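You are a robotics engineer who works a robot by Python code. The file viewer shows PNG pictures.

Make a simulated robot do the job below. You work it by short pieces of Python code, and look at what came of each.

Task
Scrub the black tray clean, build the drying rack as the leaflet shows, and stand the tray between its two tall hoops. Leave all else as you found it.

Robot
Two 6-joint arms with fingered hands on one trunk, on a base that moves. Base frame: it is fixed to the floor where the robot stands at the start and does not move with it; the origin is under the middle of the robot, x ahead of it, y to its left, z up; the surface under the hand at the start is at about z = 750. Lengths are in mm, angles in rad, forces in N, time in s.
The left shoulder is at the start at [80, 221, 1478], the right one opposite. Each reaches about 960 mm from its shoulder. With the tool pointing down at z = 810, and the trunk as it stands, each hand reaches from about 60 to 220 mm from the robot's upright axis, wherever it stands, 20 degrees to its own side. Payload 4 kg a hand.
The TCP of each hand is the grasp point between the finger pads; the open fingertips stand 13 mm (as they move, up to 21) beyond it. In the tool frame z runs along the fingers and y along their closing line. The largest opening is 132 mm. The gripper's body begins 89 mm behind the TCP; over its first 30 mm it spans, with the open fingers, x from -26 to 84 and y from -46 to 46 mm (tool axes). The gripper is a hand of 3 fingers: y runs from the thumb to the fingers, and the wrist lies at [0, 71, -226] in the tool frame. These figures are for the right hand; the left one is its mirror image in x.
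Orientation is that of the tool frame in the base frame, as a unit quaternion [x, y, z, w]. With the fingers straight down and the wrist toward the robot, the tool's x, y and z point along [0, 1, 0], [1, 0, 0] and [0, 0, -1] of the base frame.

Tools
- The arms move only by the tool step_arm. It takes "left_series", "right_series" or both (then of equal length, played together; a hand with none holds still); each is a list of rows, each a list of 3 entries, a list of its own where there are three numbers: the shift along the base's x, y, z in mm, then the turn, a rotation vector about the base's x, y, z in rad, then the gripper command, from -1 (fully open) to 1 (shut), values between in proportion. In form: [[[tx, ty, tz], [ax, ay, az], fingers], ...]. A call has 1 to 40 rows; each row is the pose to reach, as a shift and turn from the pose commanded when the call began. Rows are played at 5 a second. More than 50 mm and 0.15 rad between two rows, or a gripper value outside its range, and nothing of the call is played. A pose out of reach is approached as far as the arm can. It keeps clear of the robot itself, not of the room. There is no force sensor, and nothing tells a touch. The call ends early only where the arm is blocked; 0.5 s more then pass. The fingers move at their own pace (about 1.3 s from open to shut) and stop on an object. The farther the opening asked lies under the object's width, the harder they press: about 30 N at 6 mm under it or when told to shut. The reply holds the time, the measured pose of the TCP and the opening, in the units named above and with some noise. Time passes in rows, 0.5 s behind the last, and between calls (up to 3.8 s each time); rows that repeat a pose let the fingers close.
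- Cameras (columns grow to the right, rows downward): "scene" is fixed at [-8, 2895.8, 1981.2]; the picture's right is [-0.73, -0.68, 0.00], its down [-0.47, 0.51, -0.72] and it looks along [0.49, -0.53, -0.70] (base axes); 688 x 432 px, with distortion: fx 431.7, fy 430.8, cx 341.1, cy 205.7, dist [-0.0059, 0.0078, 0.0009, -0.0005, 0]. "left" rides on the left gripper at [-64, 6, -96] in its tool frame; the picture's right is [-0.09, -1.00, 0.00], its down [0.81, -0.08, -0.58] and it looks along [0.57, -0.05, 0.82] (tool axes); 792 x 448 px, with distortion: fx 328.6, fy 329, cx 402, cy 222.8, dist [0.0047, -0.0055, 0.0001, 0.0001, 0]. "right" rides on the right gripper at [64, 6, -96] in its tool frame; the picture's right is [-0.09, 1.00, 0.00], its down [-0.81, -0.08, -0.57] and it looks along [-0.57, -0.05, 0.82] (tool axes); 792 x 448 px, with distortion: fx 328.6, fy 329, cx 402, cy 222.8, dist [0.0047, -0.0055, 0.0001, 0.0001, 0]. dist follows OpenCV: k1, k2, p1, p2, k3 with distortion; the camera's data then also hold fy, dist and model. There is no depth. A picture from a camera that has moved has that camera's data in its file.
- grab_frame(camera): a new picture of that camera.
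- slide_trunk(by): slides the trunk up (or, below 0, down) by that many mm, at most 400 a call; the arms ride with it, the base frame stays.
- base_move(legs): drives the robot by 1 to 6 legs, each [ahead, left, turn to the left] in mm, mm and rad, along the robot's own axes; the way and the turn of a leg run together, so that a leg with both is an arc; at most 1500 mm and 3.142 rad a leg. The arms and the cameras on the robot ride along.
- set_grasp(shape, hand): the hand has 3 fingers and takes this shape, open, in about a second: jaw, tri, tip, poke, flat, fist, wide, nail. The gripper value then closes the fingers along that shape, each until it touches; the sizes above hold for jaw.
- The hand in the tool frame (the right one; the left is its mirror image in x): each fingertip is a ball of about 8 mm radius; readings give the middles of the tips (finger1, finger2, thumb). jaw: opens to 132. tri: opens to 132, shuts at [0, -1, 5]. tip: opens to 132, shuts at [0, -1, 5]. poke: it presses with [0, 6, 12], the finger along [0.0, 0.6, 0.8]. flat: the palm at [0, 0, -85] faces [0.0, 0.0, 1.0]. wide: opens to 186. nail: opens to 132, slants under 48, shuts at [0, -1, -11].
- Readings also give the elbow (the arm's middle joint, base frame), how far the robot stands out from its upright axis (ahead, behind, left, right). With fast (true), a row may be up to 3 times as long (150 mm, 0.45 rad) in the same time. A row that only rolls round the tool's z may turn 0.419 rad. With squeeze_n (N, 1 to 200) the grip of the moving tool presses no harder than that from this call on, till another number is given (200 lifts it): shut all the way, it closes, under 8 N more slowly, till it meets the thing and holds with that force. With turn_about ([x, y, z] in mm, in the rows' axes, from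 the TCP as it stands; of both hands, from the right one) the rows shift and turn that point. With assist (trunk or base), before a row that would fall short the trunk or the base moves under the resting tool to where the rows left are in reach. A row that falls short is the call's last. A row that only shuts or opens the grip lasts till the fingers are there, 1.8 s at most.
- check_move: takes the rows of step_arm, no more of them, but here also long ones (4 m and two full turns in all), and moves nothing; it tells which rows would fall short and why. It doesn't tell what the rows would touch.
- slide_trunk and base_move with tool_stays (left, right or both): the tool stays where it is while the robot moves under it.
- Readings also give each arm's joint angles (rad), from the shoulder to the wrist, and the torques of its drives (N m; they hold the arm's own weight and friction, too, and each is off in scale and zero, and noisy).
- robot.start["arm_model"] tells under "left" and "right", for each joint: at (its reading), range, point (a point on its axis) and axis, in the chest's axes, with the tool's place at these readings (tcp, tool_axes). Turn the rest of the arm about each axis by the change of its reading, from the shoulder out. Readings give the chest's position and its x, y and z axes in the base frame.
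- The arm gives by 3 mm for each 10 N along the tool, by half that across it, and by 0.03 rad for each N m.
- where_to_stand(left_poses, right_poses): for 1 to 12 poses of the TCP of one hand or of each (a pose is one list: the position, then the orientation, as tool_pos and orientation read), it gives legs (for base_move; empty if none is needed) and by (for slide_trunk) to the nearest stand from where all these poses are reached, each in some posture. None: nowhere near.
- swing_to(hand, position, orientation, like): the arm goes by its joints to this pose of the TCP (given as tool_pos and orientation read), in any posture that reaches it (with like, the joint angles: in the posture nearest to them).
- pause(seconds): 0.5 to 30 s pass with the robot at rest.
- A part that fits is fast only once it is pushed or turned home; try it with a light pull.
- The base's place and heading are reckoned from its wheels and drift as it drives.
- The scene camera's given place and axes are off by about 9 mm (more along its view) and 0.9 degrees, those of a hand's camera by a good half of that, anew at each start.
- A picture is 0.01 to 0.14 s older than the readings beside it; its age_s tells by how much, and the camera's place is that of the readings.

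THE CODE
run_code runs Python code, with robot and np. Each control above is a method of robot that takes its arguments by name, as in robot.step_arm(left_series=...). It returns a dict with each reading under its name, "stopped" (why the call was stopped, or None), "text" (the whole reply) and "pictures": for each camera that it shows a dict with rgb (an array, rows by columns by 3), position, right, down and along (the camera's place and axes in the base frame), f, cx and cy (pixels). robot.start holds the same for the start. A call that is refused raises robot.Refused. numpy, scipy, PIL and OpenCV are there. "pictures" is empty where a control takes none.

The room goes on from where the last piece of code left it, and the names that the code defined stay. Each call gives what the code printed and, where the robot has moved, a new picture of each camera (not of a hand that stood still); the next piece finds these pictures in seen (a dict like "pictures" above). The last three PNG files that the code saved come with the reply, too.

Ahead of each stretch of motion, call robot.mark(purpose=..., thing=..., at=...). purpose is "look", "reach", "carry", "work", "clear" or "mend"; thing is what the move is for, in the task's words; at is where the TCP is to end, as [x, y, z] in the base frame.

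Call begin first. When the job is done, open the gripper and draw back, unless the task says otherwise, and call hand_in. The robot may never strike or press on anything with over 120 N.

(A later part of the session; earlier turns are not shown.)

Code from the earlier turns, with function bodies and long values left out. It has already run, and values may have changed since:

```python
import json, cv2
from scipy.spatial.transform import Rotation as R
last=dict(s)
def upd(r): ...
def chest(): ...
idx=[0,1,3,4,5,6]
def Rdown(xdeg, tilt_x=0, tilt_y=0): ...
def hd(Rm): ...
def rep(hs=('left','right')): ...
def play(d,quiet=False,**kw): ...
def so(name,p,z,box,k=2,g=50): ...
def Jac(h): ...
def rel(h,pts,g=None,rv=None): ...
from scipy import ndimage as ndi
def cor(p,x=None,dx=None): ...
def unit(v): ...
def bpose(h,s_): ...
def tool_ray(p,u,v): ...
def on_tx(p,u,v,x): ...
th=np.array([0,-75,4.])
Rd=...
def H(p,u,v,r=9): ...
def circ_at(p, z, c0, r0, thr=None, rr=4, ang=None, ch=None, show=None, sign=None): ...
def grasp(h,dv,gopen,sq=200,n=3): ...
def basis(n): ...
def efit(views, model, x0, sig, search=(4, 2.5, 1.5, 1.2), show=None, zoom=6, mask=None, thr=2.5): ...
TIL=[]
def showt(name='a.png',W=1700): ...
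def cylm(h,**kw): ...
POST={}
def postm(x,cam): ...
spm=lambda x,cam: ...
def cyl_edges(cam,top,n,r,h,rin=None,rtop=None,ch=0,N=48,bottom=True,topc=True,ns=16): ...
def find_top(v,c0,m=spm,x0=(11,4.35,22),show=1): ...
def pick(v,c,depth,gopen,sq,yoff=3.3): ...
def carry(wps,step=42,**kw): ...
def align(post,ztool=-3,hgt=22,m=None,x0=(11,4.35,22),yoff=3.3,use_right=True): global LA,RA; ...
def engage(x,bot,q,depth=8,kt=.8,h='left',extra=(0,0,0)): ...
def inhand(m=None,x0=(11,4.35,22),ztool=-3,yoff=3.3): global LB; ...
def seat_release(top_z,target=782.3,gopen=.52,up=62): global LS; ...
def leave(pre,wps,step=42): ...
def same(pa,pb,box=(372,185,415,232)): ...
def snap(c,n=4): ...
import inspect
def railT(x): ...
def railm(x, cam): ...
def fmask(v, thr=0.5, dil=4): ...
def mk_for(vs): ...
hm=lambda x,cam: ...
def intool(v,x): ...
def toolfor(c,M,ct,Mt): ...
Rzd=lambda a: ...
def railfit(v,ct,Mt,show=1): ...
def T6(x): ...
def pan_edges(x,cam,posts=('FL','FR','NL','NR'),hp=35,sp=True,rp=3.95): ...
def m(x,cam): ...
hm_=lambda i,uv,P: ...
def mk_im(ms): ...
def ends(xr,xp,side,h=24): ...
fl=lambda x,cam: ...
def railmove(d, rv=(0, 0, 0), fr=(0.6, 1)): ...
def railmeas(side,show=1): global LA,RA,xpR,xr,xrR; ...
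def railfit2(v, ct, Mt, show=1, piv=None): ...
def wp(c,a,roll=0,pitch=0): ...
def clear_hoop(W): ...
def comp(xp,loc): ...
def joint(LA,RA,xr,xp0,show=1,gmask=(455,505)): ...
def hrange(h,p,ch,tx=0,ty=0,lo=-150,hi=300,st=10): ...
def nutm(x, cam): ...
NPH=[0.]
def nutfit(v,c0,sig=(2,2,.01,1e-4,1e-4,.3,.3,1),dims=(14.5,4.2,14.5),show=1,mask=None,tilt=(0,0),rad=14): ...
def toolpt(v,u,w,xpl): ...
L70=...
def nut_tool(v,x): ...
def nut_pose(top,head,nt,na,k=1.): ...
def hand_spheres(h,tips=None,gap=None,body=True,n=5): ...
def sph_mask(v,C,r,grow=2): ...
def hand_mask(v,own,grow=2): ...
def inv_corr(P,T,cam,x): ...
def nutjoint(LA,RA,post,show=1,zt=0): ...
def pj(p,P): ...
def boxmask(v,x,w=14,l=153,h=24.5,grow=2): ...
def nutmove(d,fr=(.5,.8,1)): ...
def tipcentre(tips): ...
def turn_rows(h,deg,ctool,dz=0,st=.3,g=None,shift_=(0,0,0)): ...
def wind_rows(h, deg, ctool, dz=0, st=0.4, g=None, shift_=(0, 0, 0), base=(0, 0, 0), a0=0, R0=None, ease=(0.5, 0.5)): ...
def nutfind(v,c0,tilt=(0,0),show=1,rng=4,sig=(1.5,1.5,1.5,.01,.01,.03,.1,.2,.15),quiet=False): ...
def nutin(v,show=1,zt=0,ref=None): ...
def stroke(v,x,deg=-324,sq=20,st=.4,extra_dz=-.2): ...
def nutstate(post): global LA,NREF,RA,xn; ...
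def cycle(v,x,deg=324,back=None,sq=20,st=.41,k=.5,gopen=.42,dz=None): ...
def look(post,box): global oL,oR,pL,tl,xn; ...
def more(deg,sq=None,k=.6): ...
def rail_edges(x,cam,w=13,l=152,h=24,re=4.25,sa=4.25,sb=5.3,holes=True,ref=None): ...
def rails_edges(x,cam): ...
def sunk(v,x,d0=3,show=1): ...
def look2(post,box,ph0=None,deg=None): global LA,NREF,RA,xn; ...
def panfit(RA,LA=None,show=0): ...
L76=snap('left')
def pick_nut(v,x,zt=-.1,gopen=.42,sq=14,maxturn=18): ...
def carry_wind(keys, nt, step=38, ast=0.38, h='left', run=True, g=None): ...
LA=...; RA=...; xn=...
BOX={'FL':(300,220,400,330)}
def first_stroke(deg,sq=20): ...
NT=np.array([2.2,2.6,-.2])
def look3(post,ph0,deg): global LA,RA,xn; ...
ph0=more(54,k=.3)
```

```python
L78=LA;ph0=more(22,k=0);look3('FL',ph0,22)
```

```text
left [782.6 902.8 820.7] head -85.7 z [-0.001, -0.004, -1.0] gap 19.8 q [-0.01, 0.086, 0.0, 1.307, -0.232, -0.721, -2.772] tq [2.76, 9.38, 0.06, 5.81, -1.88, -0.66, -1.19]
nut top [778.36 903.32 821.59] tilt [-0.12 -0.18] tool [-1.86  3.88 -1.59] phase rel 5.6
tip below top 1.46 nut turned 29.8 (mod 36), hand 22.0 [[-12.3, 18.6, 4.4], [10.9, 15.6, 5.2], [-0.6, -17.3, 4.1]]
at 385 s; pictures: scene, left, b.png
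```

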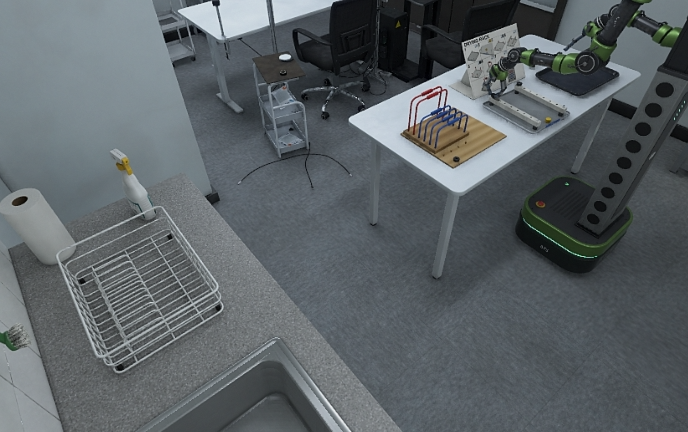

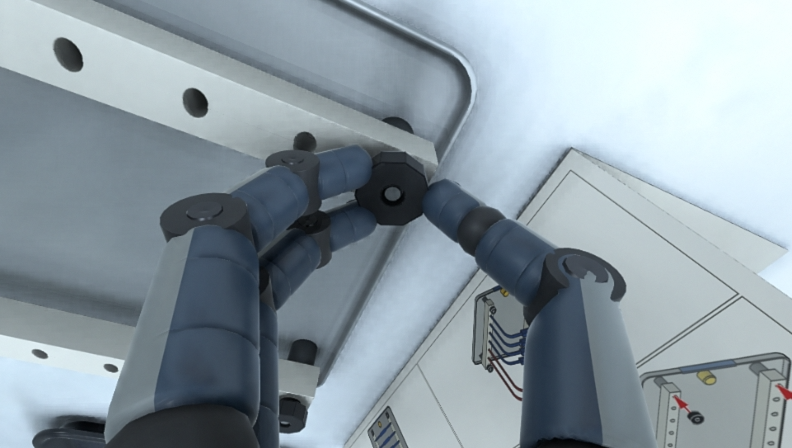

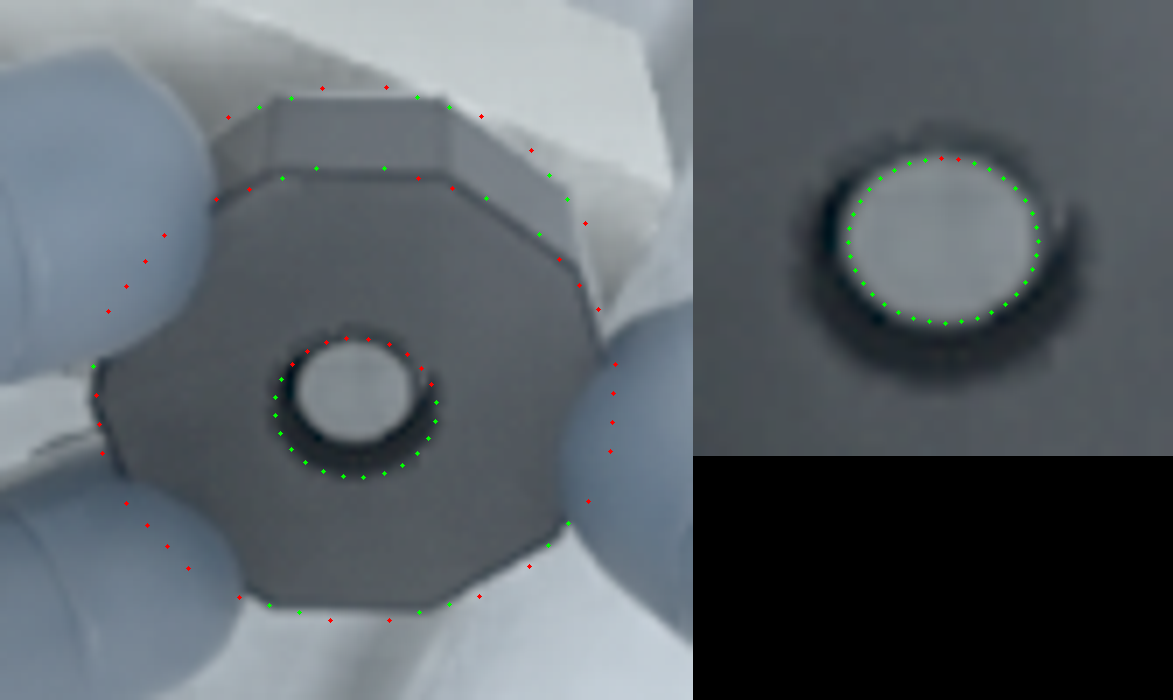

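```python
def nutfind(v,c0,tilt=(0,0),show=1,rng=4,sig=(1.5,1.5,1.5,.01,.01,.03,.1,.2,.15),quiet=False):
    cv=cor(v);hm=hand_mask(v,v,2);im=cv2.GaussianBlur(np.sqrt(v['rgb'].astype(np.float32)/255),(0,0),.9)
    gx=cv2.Sobel(im,-1,1,0);gy=cv2.Sobel(im,-1,0,1);Jxx=(gx*gx).sum(2)*~hm;Jyy=(gy*gy).sum(2)*~hm;Jxy=(gx*gy).sum(2)*~hm;cand=[]
    def score(Q,nr):
        f=lambda A:ndi.map_coordinates(A,[Q[...,1],Q[...,0]],order=1);a,b,c=f(Jxx),f(Jyy),f(Jxy)
        al=a*nr[:,0]**2+b*nr[:,1]**2+2*c*nr[:,0]*nr[:,1];return (np.maximum(al,0)**.2*(np.maximum(al,0)/(a+b+1e-9))**4).sum(-1)
    def pts(x):
        P,T=nutm(x,cv['position']);q=pj(cv,P);t=pj(cv,P+.05*T)-q;t/=np.linalg.norm(t,axis=1)[:,None];return P,q,np.c_[-t[:,1],t[:,0]]
    for ph in np.linspace(0,np.pi/5,12,endpoint=False):
        NPH[0]=ph;P,q,nr=pts(np.r_[c0,tilt,14.42,4.5,10,ph])
        J=np.stack([pj(cv,P+[1,0,0])-q,pj(cv,P+[0,1,0])-q]);g=np.arange(-rng,rng+.01,.3);DX,DY=[a.ravel() for a in np.meshgrid(g,g)]
        s=score(q[None]+DX[:,None,None]*J[0]+DY[:,None,None]*J[1],nr);j=s.argmax();cand.append((s[j],DX[j],DY[j],ph))
    res=[]
    for b in sorted(cand,reverse=True)[:4]:
        NPH[0]=b[3];x0=np.r_[np.array(c0)+[b[1],b[2],0],tilt,14.42,4.4,10,b[3]]
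        x,sd=efit([v],nutm,x0,sig,search=(3,2,1.2),mask=mk_im([hm]));P,q,nr=pts(x);res.append((score(q[:52],nr[:52]),b[3],x))
    _,NPH[0],x=max(res,key=lambda t:t[0])
    if show: efit([v],nutm,x,np.array(sig)*1e-3,search=(1.2,),mask=mk_im([hm]),show=1)
    if not quiet: print('nut top',x[:3],'tilt',np.degrees(x[3:5]),'tool',v['tR'].T@(x[:3]-v['tp']),'phase rel %.1f world %.1f'%((np.degrees(x[8])-hd(v['tR']))%36,np.degrees(x[8])%36))
    return x
TIL.clear()
for v in(L78,LA): xn=nutfind(v,v['tp']+v['tR']@[.5,3,-.8],rng=5);print(sunk(v,xn,show=0))
showt('a.png')
def tqavg(h='left',n=8): return np.mean([robot.grab_frame(camera='scene')[h+'_joint torques'] for i in range(n)],0)
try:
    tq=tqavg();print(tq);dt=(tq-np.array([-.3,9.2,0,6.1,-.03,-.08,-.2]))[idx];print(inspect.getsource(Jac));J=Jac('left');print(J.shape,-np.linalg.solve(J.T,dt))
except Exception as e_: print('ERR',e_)
```

```text
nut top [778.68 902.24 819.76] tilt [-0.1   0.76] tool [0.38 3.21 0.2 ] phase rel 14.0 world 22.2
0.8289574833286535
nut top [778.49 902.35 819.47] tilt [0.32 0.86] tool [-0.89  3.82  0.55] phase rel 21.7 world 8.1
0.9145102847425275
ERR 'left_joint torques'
at 385 s; pictures: a.png
```

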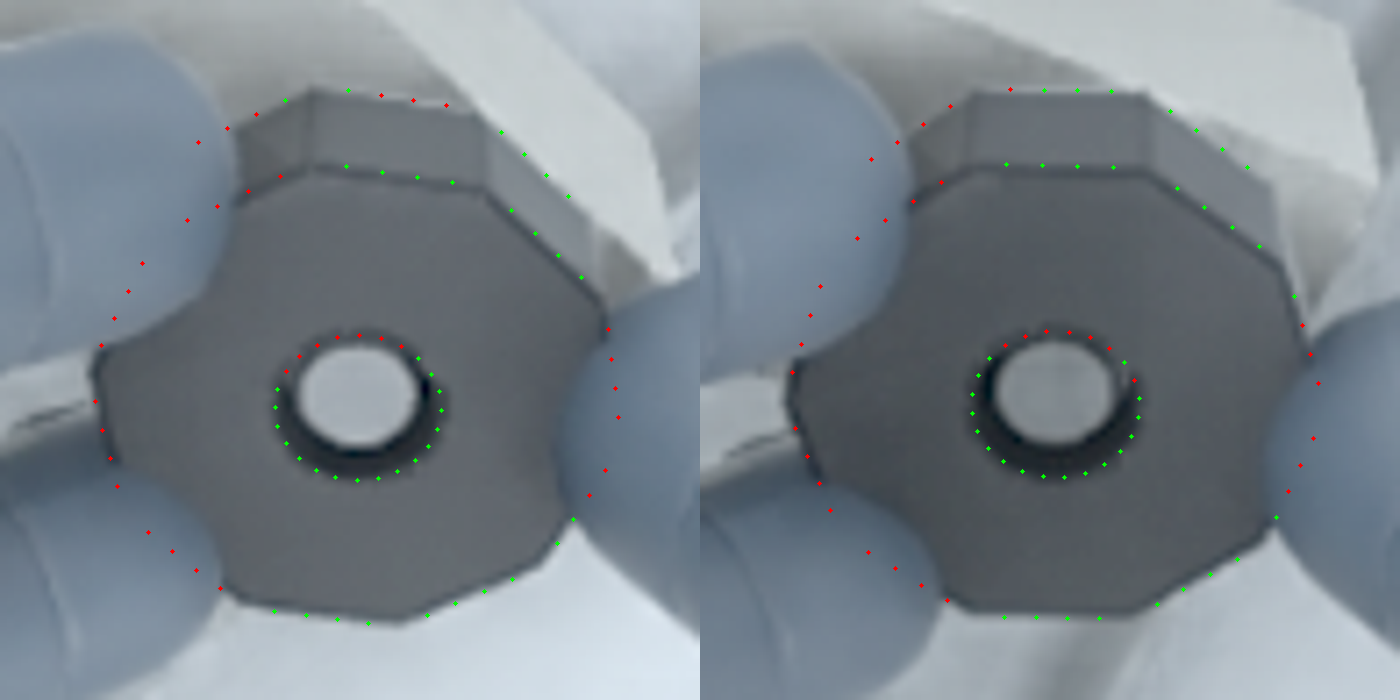

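```python
J=Jac('left'); print(J.shape)
for tq in([2.76, 9.38, 0.06, 5.81, -1.88, -0.66, -1.19],[4.68-.8, 11.43-1.3, -0.73, 7.36-.5, -2.69+.35, 0.18, -1.41+.1]):
    dt=(np.array(tq)-np.array([-.3,9.2,0,6.1,-.03,-.08,-.2]))[idx];print(-np.linalg.solve(J.T,dt))
r=robot.grab_frame(camera='left');print([k for k in r.keys()])
```

```text
(6, 6)
[-2.37 -6.38 -0.06 -0.55 -0.63  0.06]
[-1.88 -9.16 -0.81 -0.24  0.39  0.2 ]
['stopped', 'text', 'taken', 'pictures']
at 385 s; pictures: none, as the robot has not moved
```

```python
def look3(post,ph0,deg):
    global LA,RA,xn
    LA=snap('left');RA=snap('right');TIL.clear();xn=nutfind(LA,LA['tp']+LA['tR']@[1.5,2.8,-.5],rng=6)
    print('tip below top %.2f'%sunk(LA,xn),'nut turned %.1f (mod 36), hand %.1f'%((ph0-np.degrees(xn[8])+4)%36-4,deg),last['left_fingertips']);showt('b.png')
ph0=np.degrees(xn[8]);cycle(LA,xn,deg=28,back=56,sq=35,k=.25,st=.25);look3('FL',ph0,28)
```

```text
left [778.6 910.1 818.5] head -57.4 z [-0.005, -0.004, -1.0] gap 19.6 q [-0.073, 0.127, 0.0, 1.251, -0.602, -0.948, -2.089] tq [-4.92, 14.73, -0.63, 8.4, 1.36, 1.81, 0.28]
nut top [780.17 901.26 817.88] tilt [ 0.45 -0.64] tool [ 9.1   3.79 -0.42] phase rel 28.7 world 7.3
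tip below top 1.34 nut turned 0.8 (mod 36), hand 28.0 [[-12.2, 8.8, 3.2], [11.0, 20.6, 5.6], [0.8, -15.3, 2.5]]
at 390 s; pictures: scene, left, b.png
```

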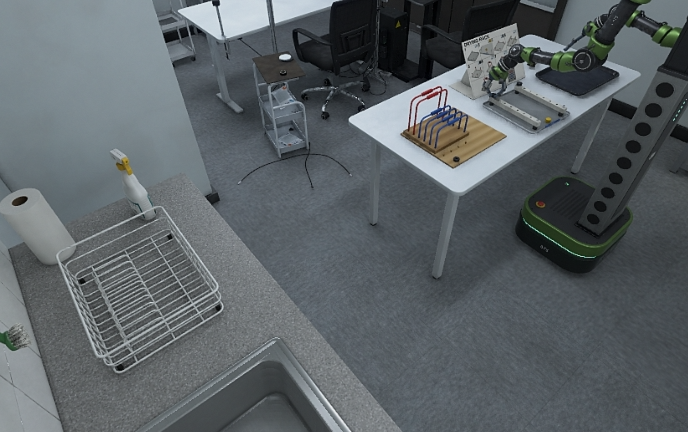

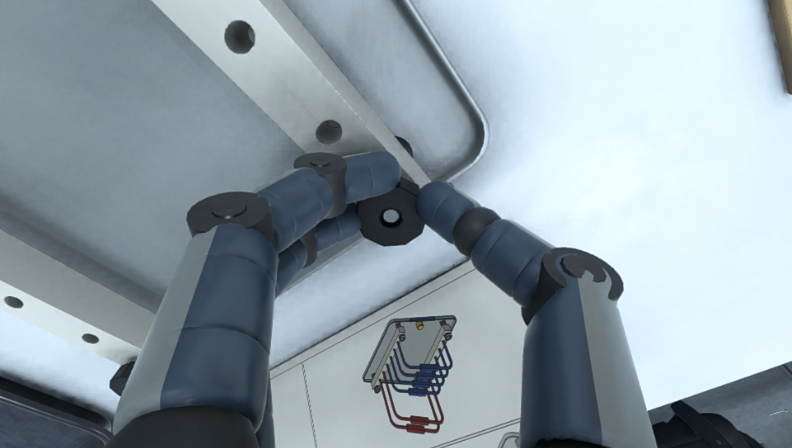

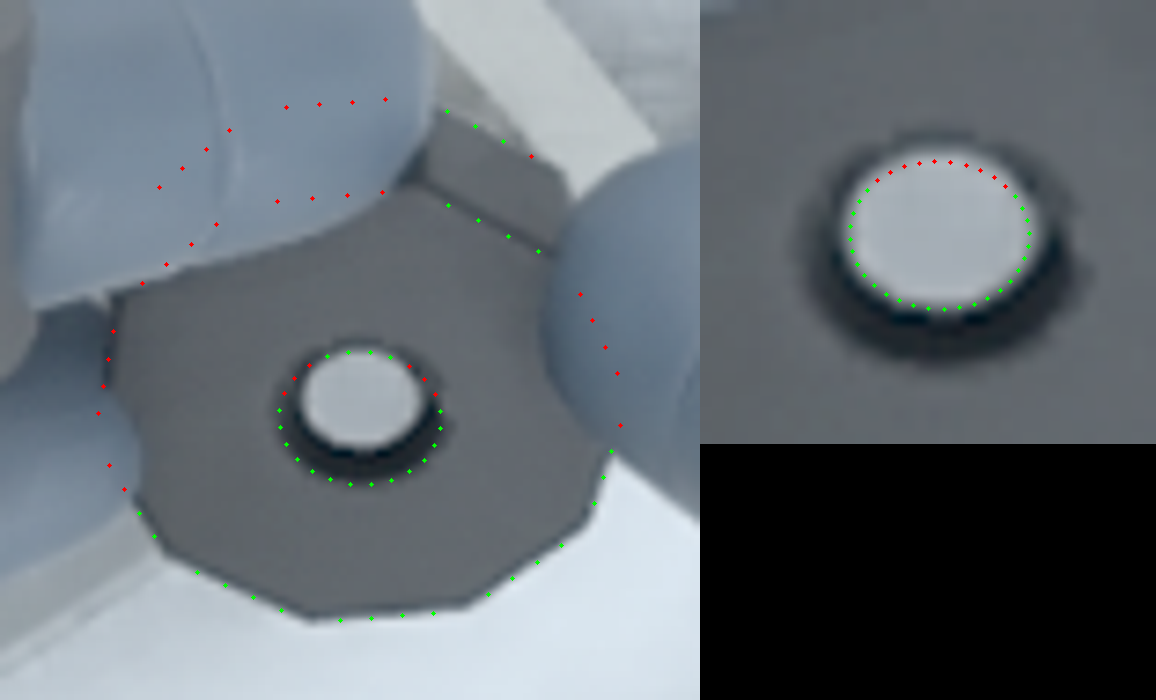

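```python
DONE=['FR','FL']
TIL.clear();x2=nutfind(L76,[915,1169,775.6],rng=6,sig=(1.5,1.5,1,.005,.005,.03,.1,.2,.15))
so('a.png',cor(L76),778.7,(850,980,1110,1230),8,10);so('b.png',cor(L70),778.7,(850,980,1110,1240),7,10)
print(Rd,th)
```

```text
nut top [ 915.76 1167.69  775.48] tilt [0.35 0.04] tool [-49.   -67.28  34.44] phase rel 3.2 world 23.2
[[ 0.98 -0.18  0.06]
 [-0.17 -0.97 -0.15]
 [ 0.09  0.14 -0.99]] [  0. -75.   4.]
at 390 s; pictures: a.png, b.png
```

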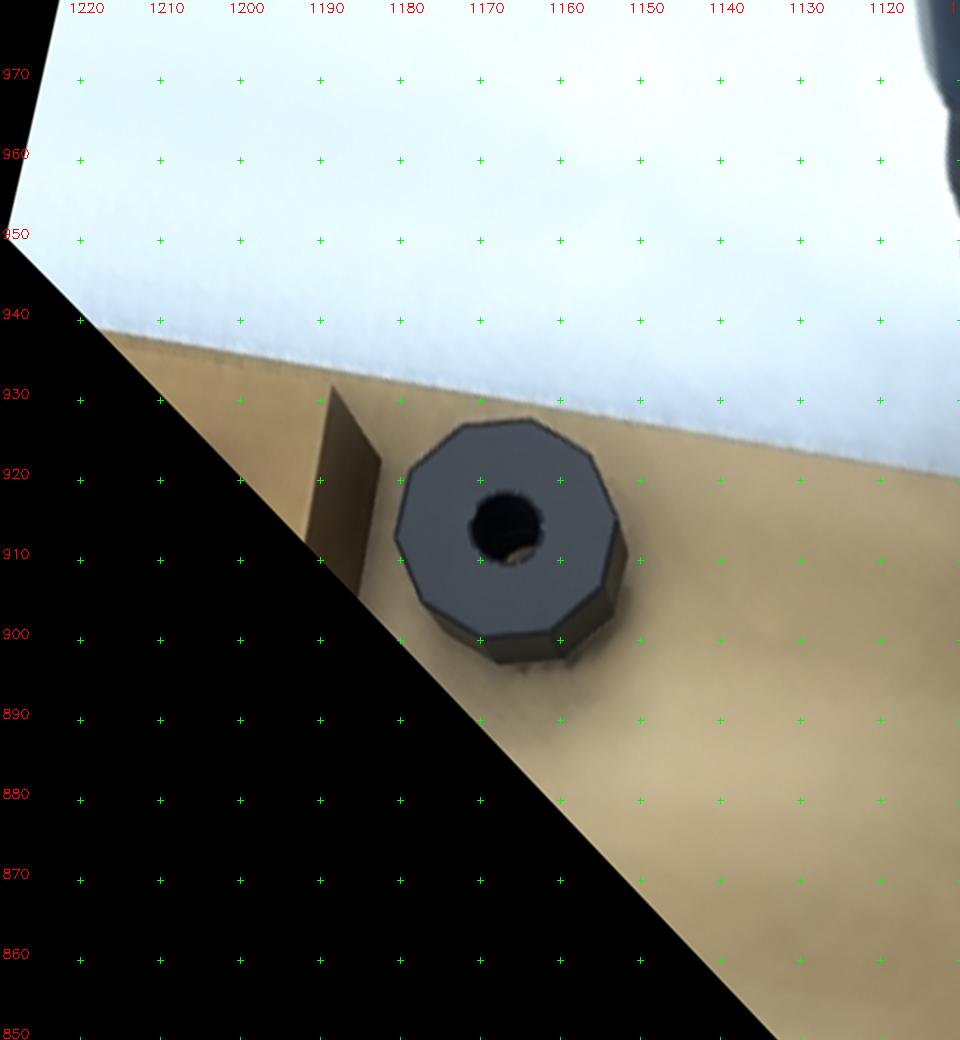

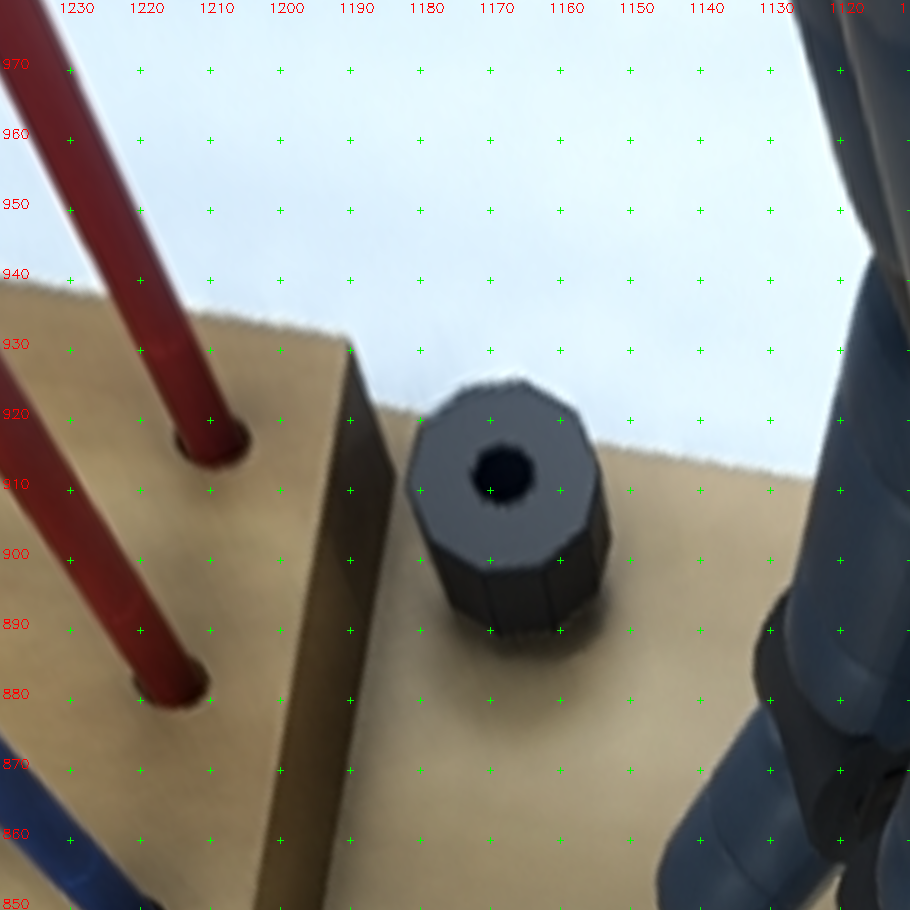

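```python
Rd2=Rdown(-45,0,2);thp=lambda x,y,z=770.7:np.array([x,y,z])-Rd2@th
robot.mark(purpose='clear',thing='nut',at=[782.,906.,855.])
play({'left_series':[[[0,0,0],[0,0,0],.55],[[0,0,0],[0,0,0],.35],[[0,0,14],[0,0,0],.3],[[3,6,36],[0,0,.03],.1]]},quiet=True);snap('left')
e=thp(939.4,1177.3)
robot.mark(purpose='reach',thing='nut',at=list(map(float,e)))
carry([([835,1010,868],Rdown(-50),-.7),(e+[0,0,95],Rd2,-1)],step=44)
upd(robot.slide_trunk(by=-65));rep(['left']);L79=snap('left');TIL.clear()
x2=nutfind(L79,[915.8,1167.7,775.6],rng=5,sig=(1.5,1.5,1,.005,.005,.03,.1,.2,.15));showt('a.png');print(L79['tips'],L79['tp']+L79['tR']@L79['tips'][2])
```

```text
left [ 888.2 1123.8  872.2] head -44.9 z [-0.027, -0.028, -0.999] gap 131.9 q [0.372, 0.482, 0.0, 0.908, -0.452, -0.862, -2.363] tq [-0.56, 18.08, -0.22, 5.89, -0.13, 0.22, -0.07]
left [ 886.7 1124.2  807. ] head -44.9 z [-0.022, -0.028, -0.999] gap 132.0 q [0.37, 0.482, 0.0, 0.906, -0.456, -0.86, -2.36] tq [-0.86, 17.72, -0.17, 5.84, -0.15, 0.2, -0.06]
nut top [ 915.8  1167.99  775.33] tilt [ 0.24 -0.06] tool [-10.18 -51.65  28.98] phase rel 31.8 world 22.8
[[-12.9  74.    4.7]
 [ 12.   74.1   5.6]
 [  0.1 -75.2   3.5]] [ 940.32 1178.02  799.98]
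at 396 s; pictures: scene, right, left, a.png
```

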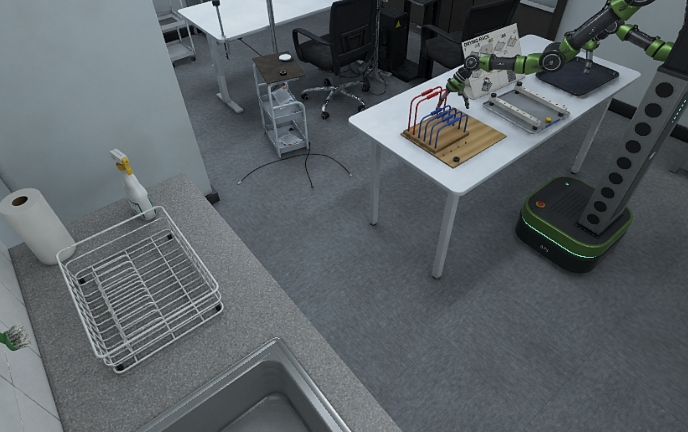

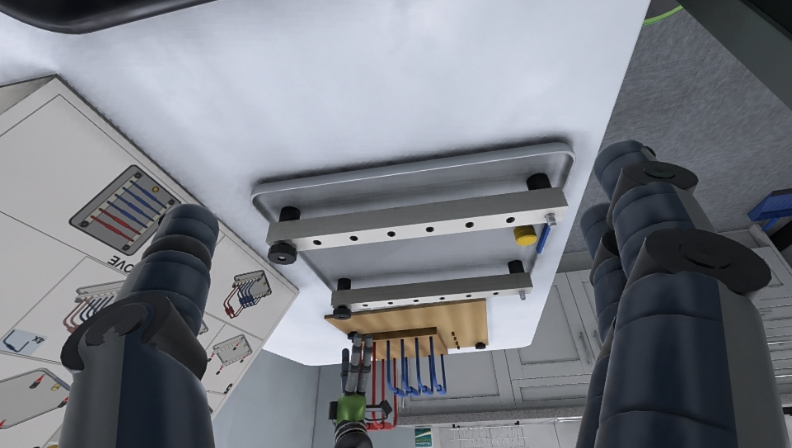

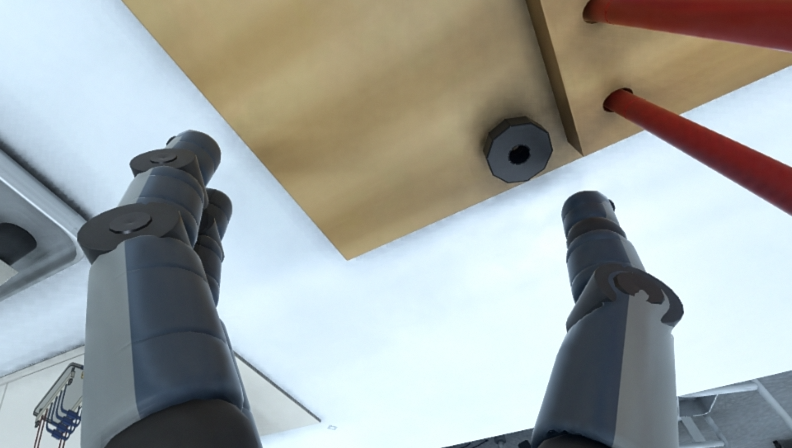

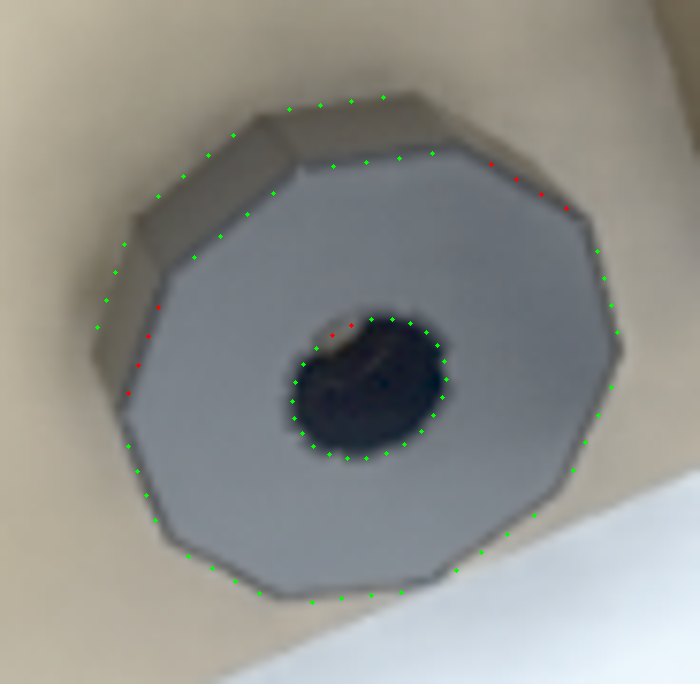

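```python
def thumb_to(v,pts):
    t0=v['tp']+v['tR']@(np.array(v['tips'][2])+[1.5,1.5,0]);dd=rel('left',[np.array(q,float)-t0 for q in pts]);t=robot.check_move(**dd)['text']
    if not t.startswith('every'): print(t);raise Exception('unreachable')
    play(dd)
robot.mark(purpose='work',thing='nut',at=list(map(float,thp(895,1155))))
thumb_to(L79,[(940,1177,785),(939.5,1177.3,771),(930,1177,770.5),(920,1177,770.5),(911,1174.5,770.5)])
L80=snap('left');TIL.clear();x2=nutfind(L80,[896,1160,775.5],rng=9,sig=(1.5,1.5,1,.005,.005,.03,.1,.2,.15));showt('a.png');print(L80['tp']+L80['tR']@(L80['tips'][2]+[1.5,1.5,0]))
```

```text
left [ 857.7 1122.7  777.7] head -44.8 z [-0.022, -0.028, -0.999] gap 132.0 q [0.38, 0.408, 0.0, 0.935, -0.468, -0.815, -2.342] tq [-1.15, 15.67, -0.34, 6.33, 0.03, -0.02, -0.16]
nut top [ 895.   1157.62  775.08] tilt [ 0.15 -0.08] tool [  1.92 -51.02   0.75] phase rel 8.4 world 35.5
[ 910.7  1173.85  771.54]
at 397 s; pictures: scene, left, a.png
```

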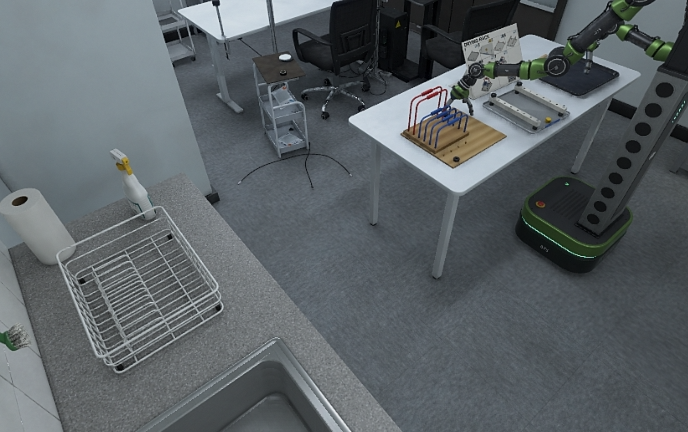

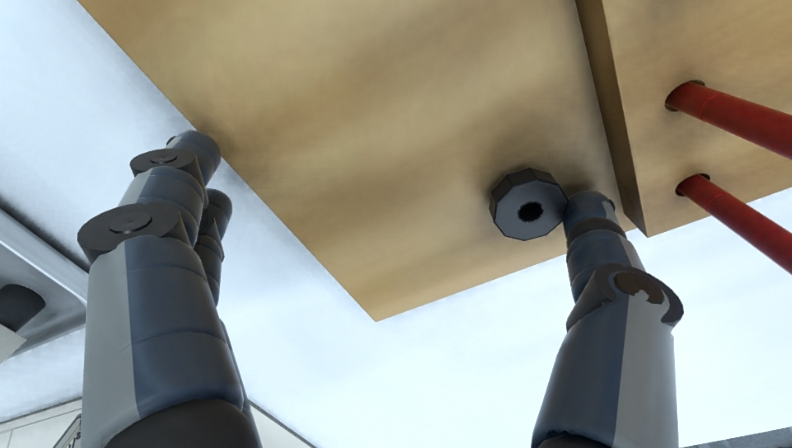

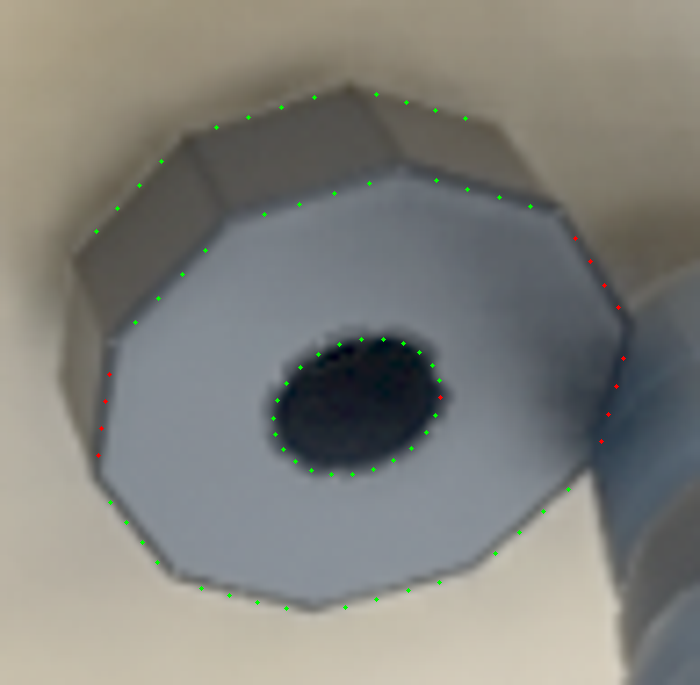

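```python
play({'left_series':[[[0,0,0],[0,0,0],-.65],[[0,0,0],[0,0,0],-.3],[[0,0,0],[0,0,0],.05]]})
L81=snap('left');TIL.clear();x2=nutfind(L81,L81['tp']+L81['tR']@[2,-16,0],rng=12,sig=(1.5,1.5,1,.005,.005,.03,.1,.2,.15));showt('a.png');print(L81['tips'])
```

```text
left [ 857.7 1123.1  777.7] head -44.9 z [-0.023, -0.025, -0.999] gap 61.8 q [0.38, 0.407, 0.0, 0.937, -0.466, -0.817, -2.346] tq [-0.62, 16.03, -0.15, 6.23, -0.05, 0.06, -0.08]
nut top [ 863.94 1125.48  775.85] tilt [ 0.27 -0.39] tool [ 3.19 -6.58  1.39] phase rel 10.1 world 1.3
[[-12.1  39.5   5.7]
 [ 11.8  38.6   5.4]
 [  0.3 -40.3   4.5]]
at 400 s; pictures: scene, left, a.png
```

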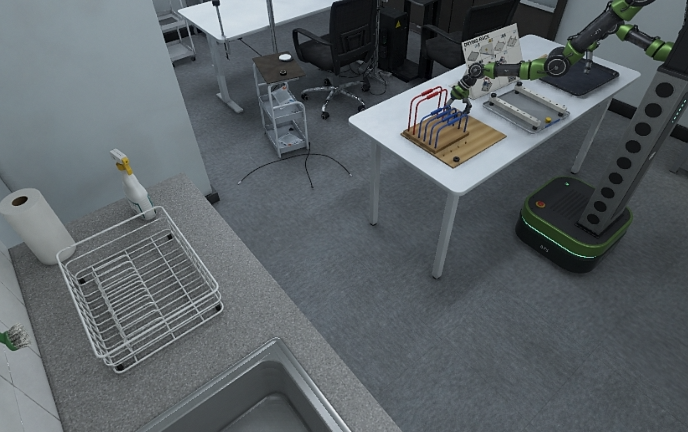

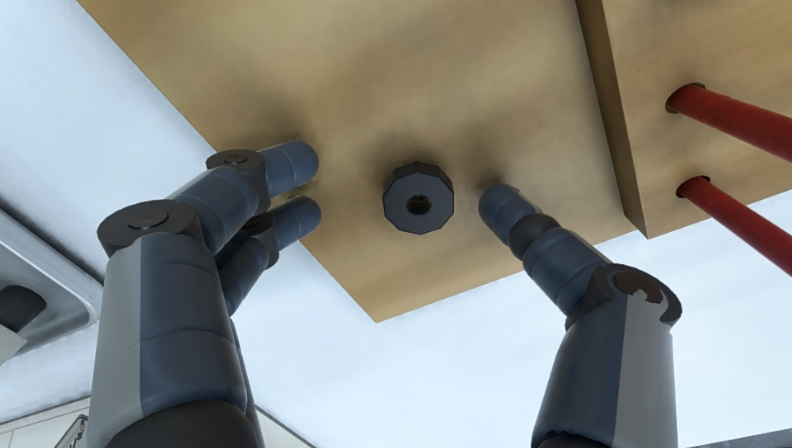

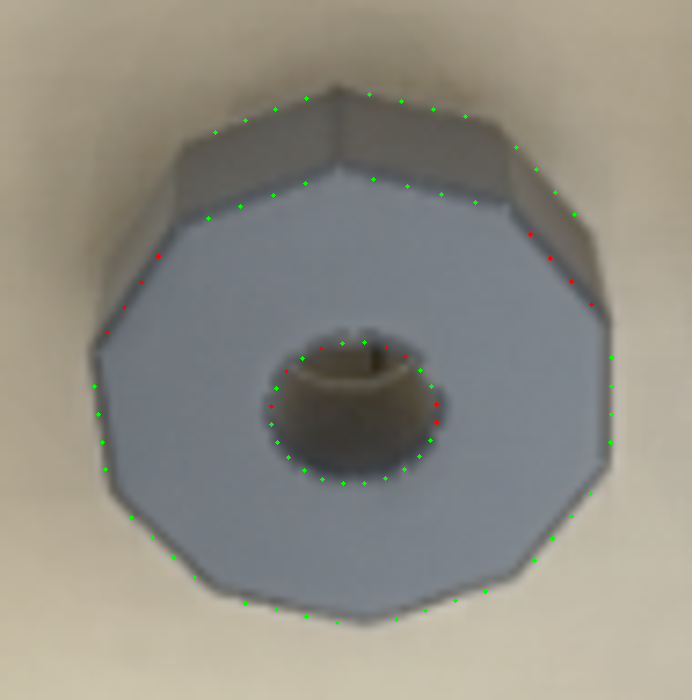

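```python
robot.mark(purpose='reach',thing='nut',at=list(map(float,x2[:3])))
v=L81;x=x2;ph=(np.degrees(x[8])-hd(v['tR'])-2+18)%36-18;Rg=Rdown(hd(v['tR'])+ph)
dv=x[:3]-Rg@[2.2,2.6,-.1]-v['tp'];rv=R.from_matrix(Rg@v['tR'].T).as_rotvec();print(dv,np.degrees(rv))
play(rel('left',[dv*.6,dv,dv,dv],g=[.2,.4,.57,1],rv=[rv*.6,rv,rv,rv]),squeeze_n=14);print(last['left_fingertips'])
ch=chest();print('           '+''.join('%-5d'%a for a in range(-150,300,50)))
for z in(1560,1575,1590,1605):
    c_=(ch[0]+[0,0,z-ch[0][2]],ch[1])
    for k in('NR','NL'):
        for zz in(818,839): print(z,k,zz,hrange('left',[*POST[k][:2],zz],c_))
```

```text
[ 6.65  5.77 -1.73] [ 1.51 -1.39  8.15]
left [ 865.7 1128.9  775.3] head -36.6 z [0.008, -0.003, -1.0] gap 24.1 q [0.365, 0.44, 0.0, 0.867, -0.606, -0.841, -2.11] tq [-0.59, 16.76, -0.49, 5.98, -0.11, -0.01, -0.12]
[[-12.5, 17.3, 3.6], [11.8, 19.9, 5.4], [-0.1, -16.0, 2.3]]
           -150 -100 -50  0    50   100  150  200  250  
1560 NR 818 #.###################################.#######
1560 NR 839 #.##############++...+###############.#######
1560 NL 818 ######.###################################.##
1560 NL 839 ######.###############++.++###############.##
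1575 NR 818 #.###################################.#######
1575 NR 839 #.################+++################.#######
1575 NL 818 ######.###################################.##
1575 NL 839 ######.###################################.##
1590 NR 818 #.###################################.#######
1590 NR 839 #.###################################.#######
1590 NL 818 ######.###################################.##
1590 NL 839 ######.###################################.##
1605 NR 818 #############################################
1605 NR 839 #.###################################.#######
1605 NL 818 ######.###################################.##
1605 NL 839 ######.###################################.##
at 402 s; pictures: scene, left
```

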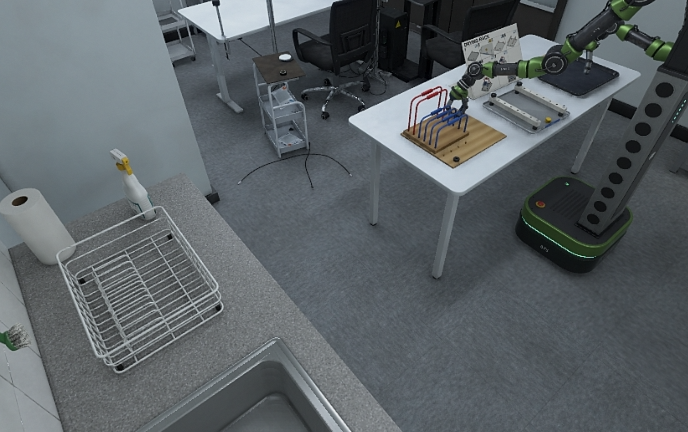

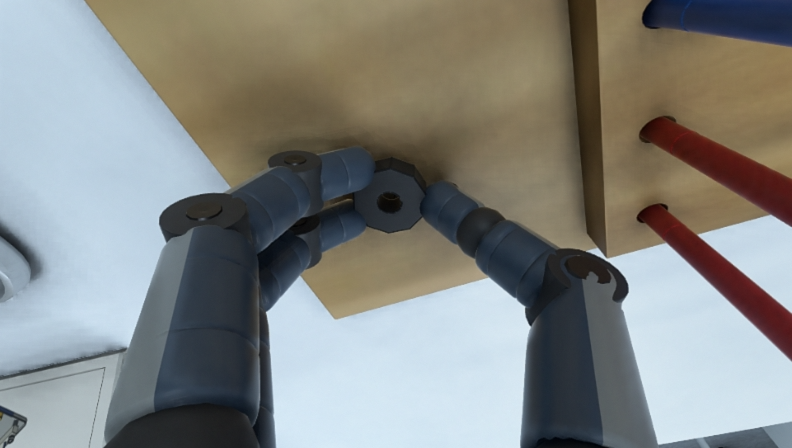

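```python
robot.mark(purpose='carry',thing='nut',at=[466.,773.,825.])
upd(robot.slide_trunk(by=137));L82=snap('left');TIL.clear();NREF=None;xn=nutin(L82);showt('a.png');rep()
nt,na=nut_tool(L82,xn);print(nt,np.degrees(na[:2]));top=np.array(POST['NR'])+[0,0,21];h0=hd(L82['tR'])
keys=[([700,980,880],-25-h0),(top+[50,50,12],-15-h0),(top+[8,8,2],30-h0),(top,100-h0),(top,205-h0)]
carry_wind(keys,nt,run=False,step=46)
```

```text
nut top [ 862.58 1124.16  911.31] tilt [ 0.52 -4.09] tool [ 1.76  5.01 -0.03] phase rel 3.5 world 2.8
left [ 864.16 1129.23  911.28] head -36.6 z [0.003, -0.001, -1.0] gap 21.1 q [0.365, 0.44, 0.0, 0.869, -0.606, -0.841, -2.11] tq [-1.05, 16.17, 0.07, 6.4, -0.08, -0.13, -0.12]
right [ 537.5  557.8 1054.6] head -108.4 z [0.108, 0.36, -0.927] gap 131.9 q [0.003, -0.49, 0.0, 2.248, 0.222, -1.011, -2.889] tq [-0.43, 0.06, 0.31, 11.22, 0.07, 0.43, -0.13]
[ 1.76  5.01 -0.03] [3.05 2.91]
22 every row is in reach
left fingertips at the last pose, as now bent (base frame): [[474.0, 789.0, 835.0], [451.0, 780.0, 834.0], [477.0, 754.0, 836.0]]
at 405 s; pictures: scene, right, left, a.png
```

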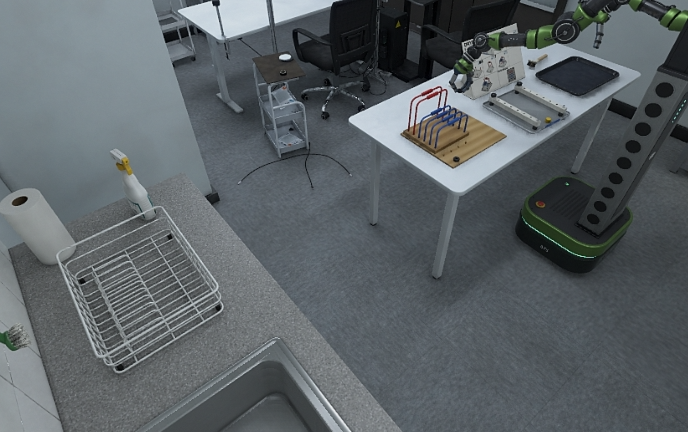

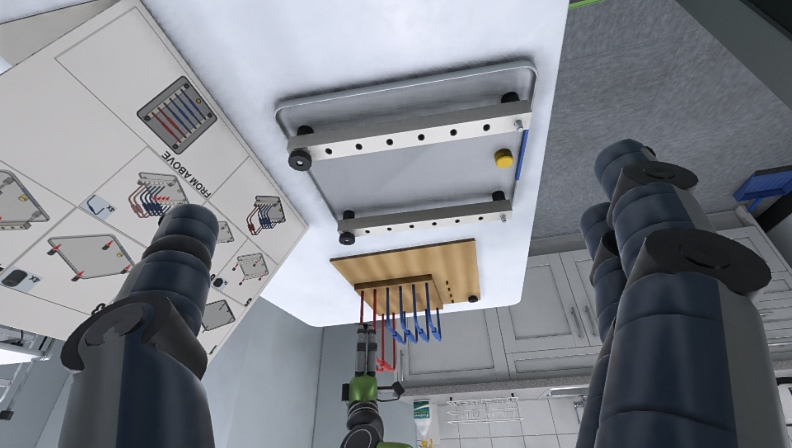

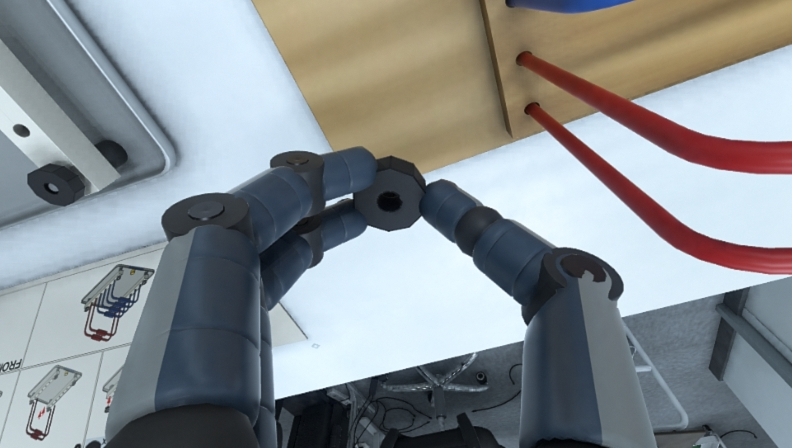

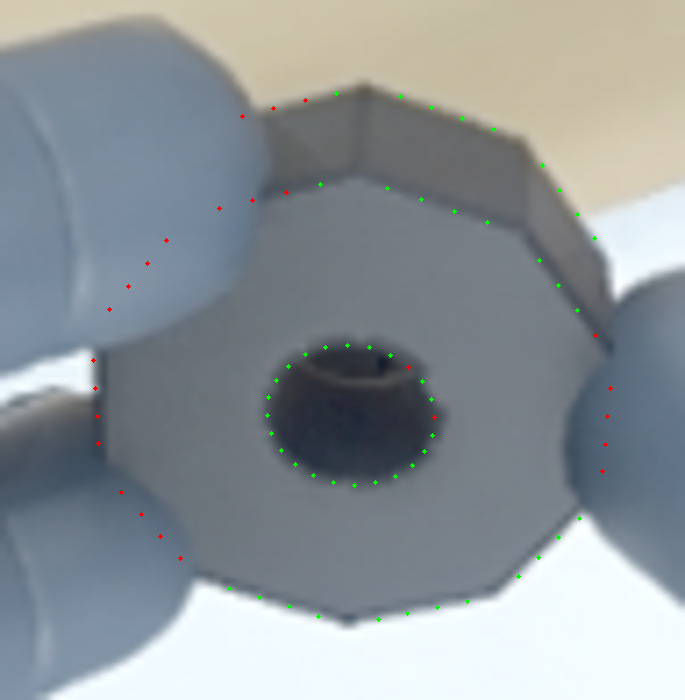

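```python
if carry_wind(keys,nt,step=46):
    NREF=(nt,na);LA=snap('left');RA=snap('right');TIL.clear()
    def nutin(v,show=1,zt=0,ref=None):
        n=v['tR']@(unit([.02,.04,-1]) if NREF is None else NREF[1])
        return nutfind(v,v['tp']+v['tR']@[2.2,3.2,zt],tilt=n[:2]/n[2],show=show,sig=(1.5,1.5,1.5,.04,.04,.03,.1,.2,.15))
    xn,pL,oL,tl,oR=nutjoint(LA,RA,'NR');showt('a.png')
```

```text
22 every row is in reach
left fingertips at the last pose, as now bent (base frame): [[474.0, 789.0, 835.0], [451.0, 780.0, 834.0], [477.0, 754.0, 836.0]]
left [468.8 766.4 839.6] head -154.9 z [-0.003, -0.005, -1.0] gap 19.6 q [-0.672, -0.426, 0.0, 1.607, 0.389, -0.538, 2.571] tq [-0.96, 0.37, -0.79, 5.73, 0.31, 0.26, -0.04]
nut top [464.43 769.02 838.98] tilt [-0.48 -2.29] tool [ 1.34  4.62 -0.3 ] phase rel 2.3 world 27.3
left : bottom-post [ 1.28 -1.43  9.02] tilt [ 0.32 -2.19] pan [620.14 836.85 815.81] [-13.4   -0.25   0.14]
right: bottom-post [ 1.95 -1.31  8.93] ray [-0.25  0.69 -0.68]
at 410 s; pictures: scene, left, a.png
```

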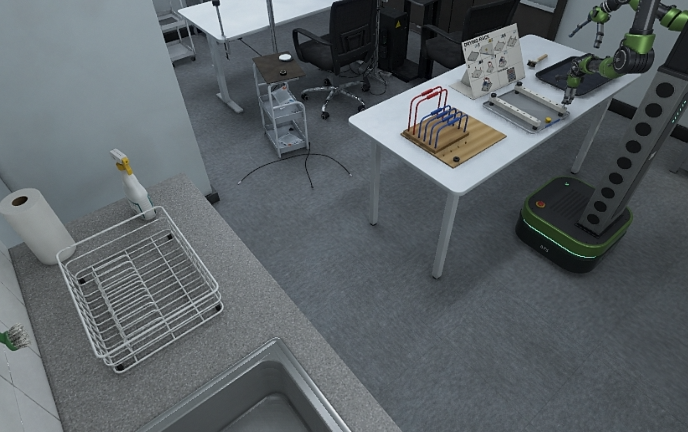

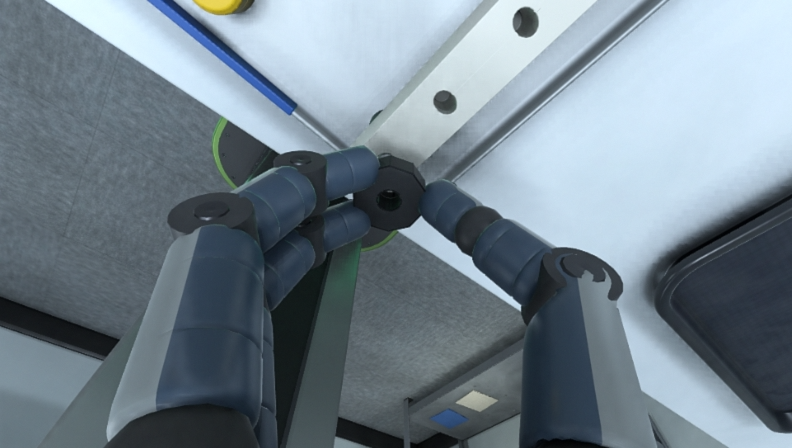

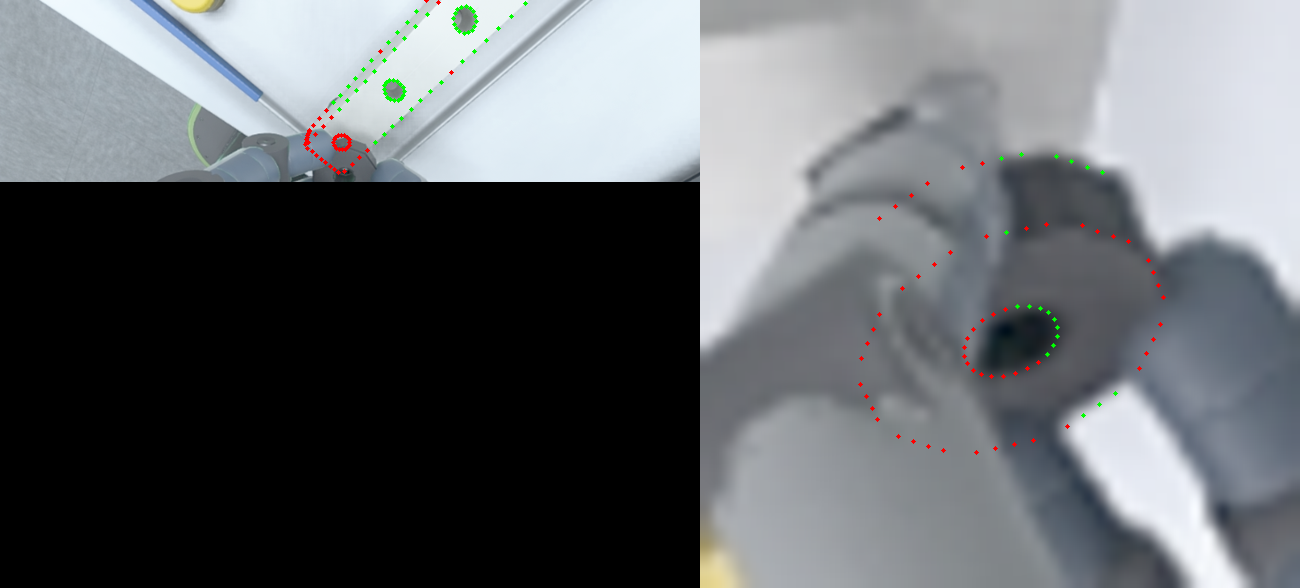

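```python
nutmove([-1.2,1.2,-17.2],fr=(.3,.55,.8,1))
BOX['NR']=(465,75,565,185);BOX['NL']=(455,170,555,280)
look2('NR',BOX['NR'])
```

```text
F [-3.45  2.11  6.38]
nut top [464.68 771.91 824.33] tilt [-1.48  0.87] tool [ 1.36  5.25 -0.68] phase rel 4.1 world 29.0
tip below top 6.58
[[-12.2, 16.4, 4.6], [12.0, 17.7, 4.2], [0.4, -16.4, 2.4]]
at 411 s; pictures: scene, left, b.png
```

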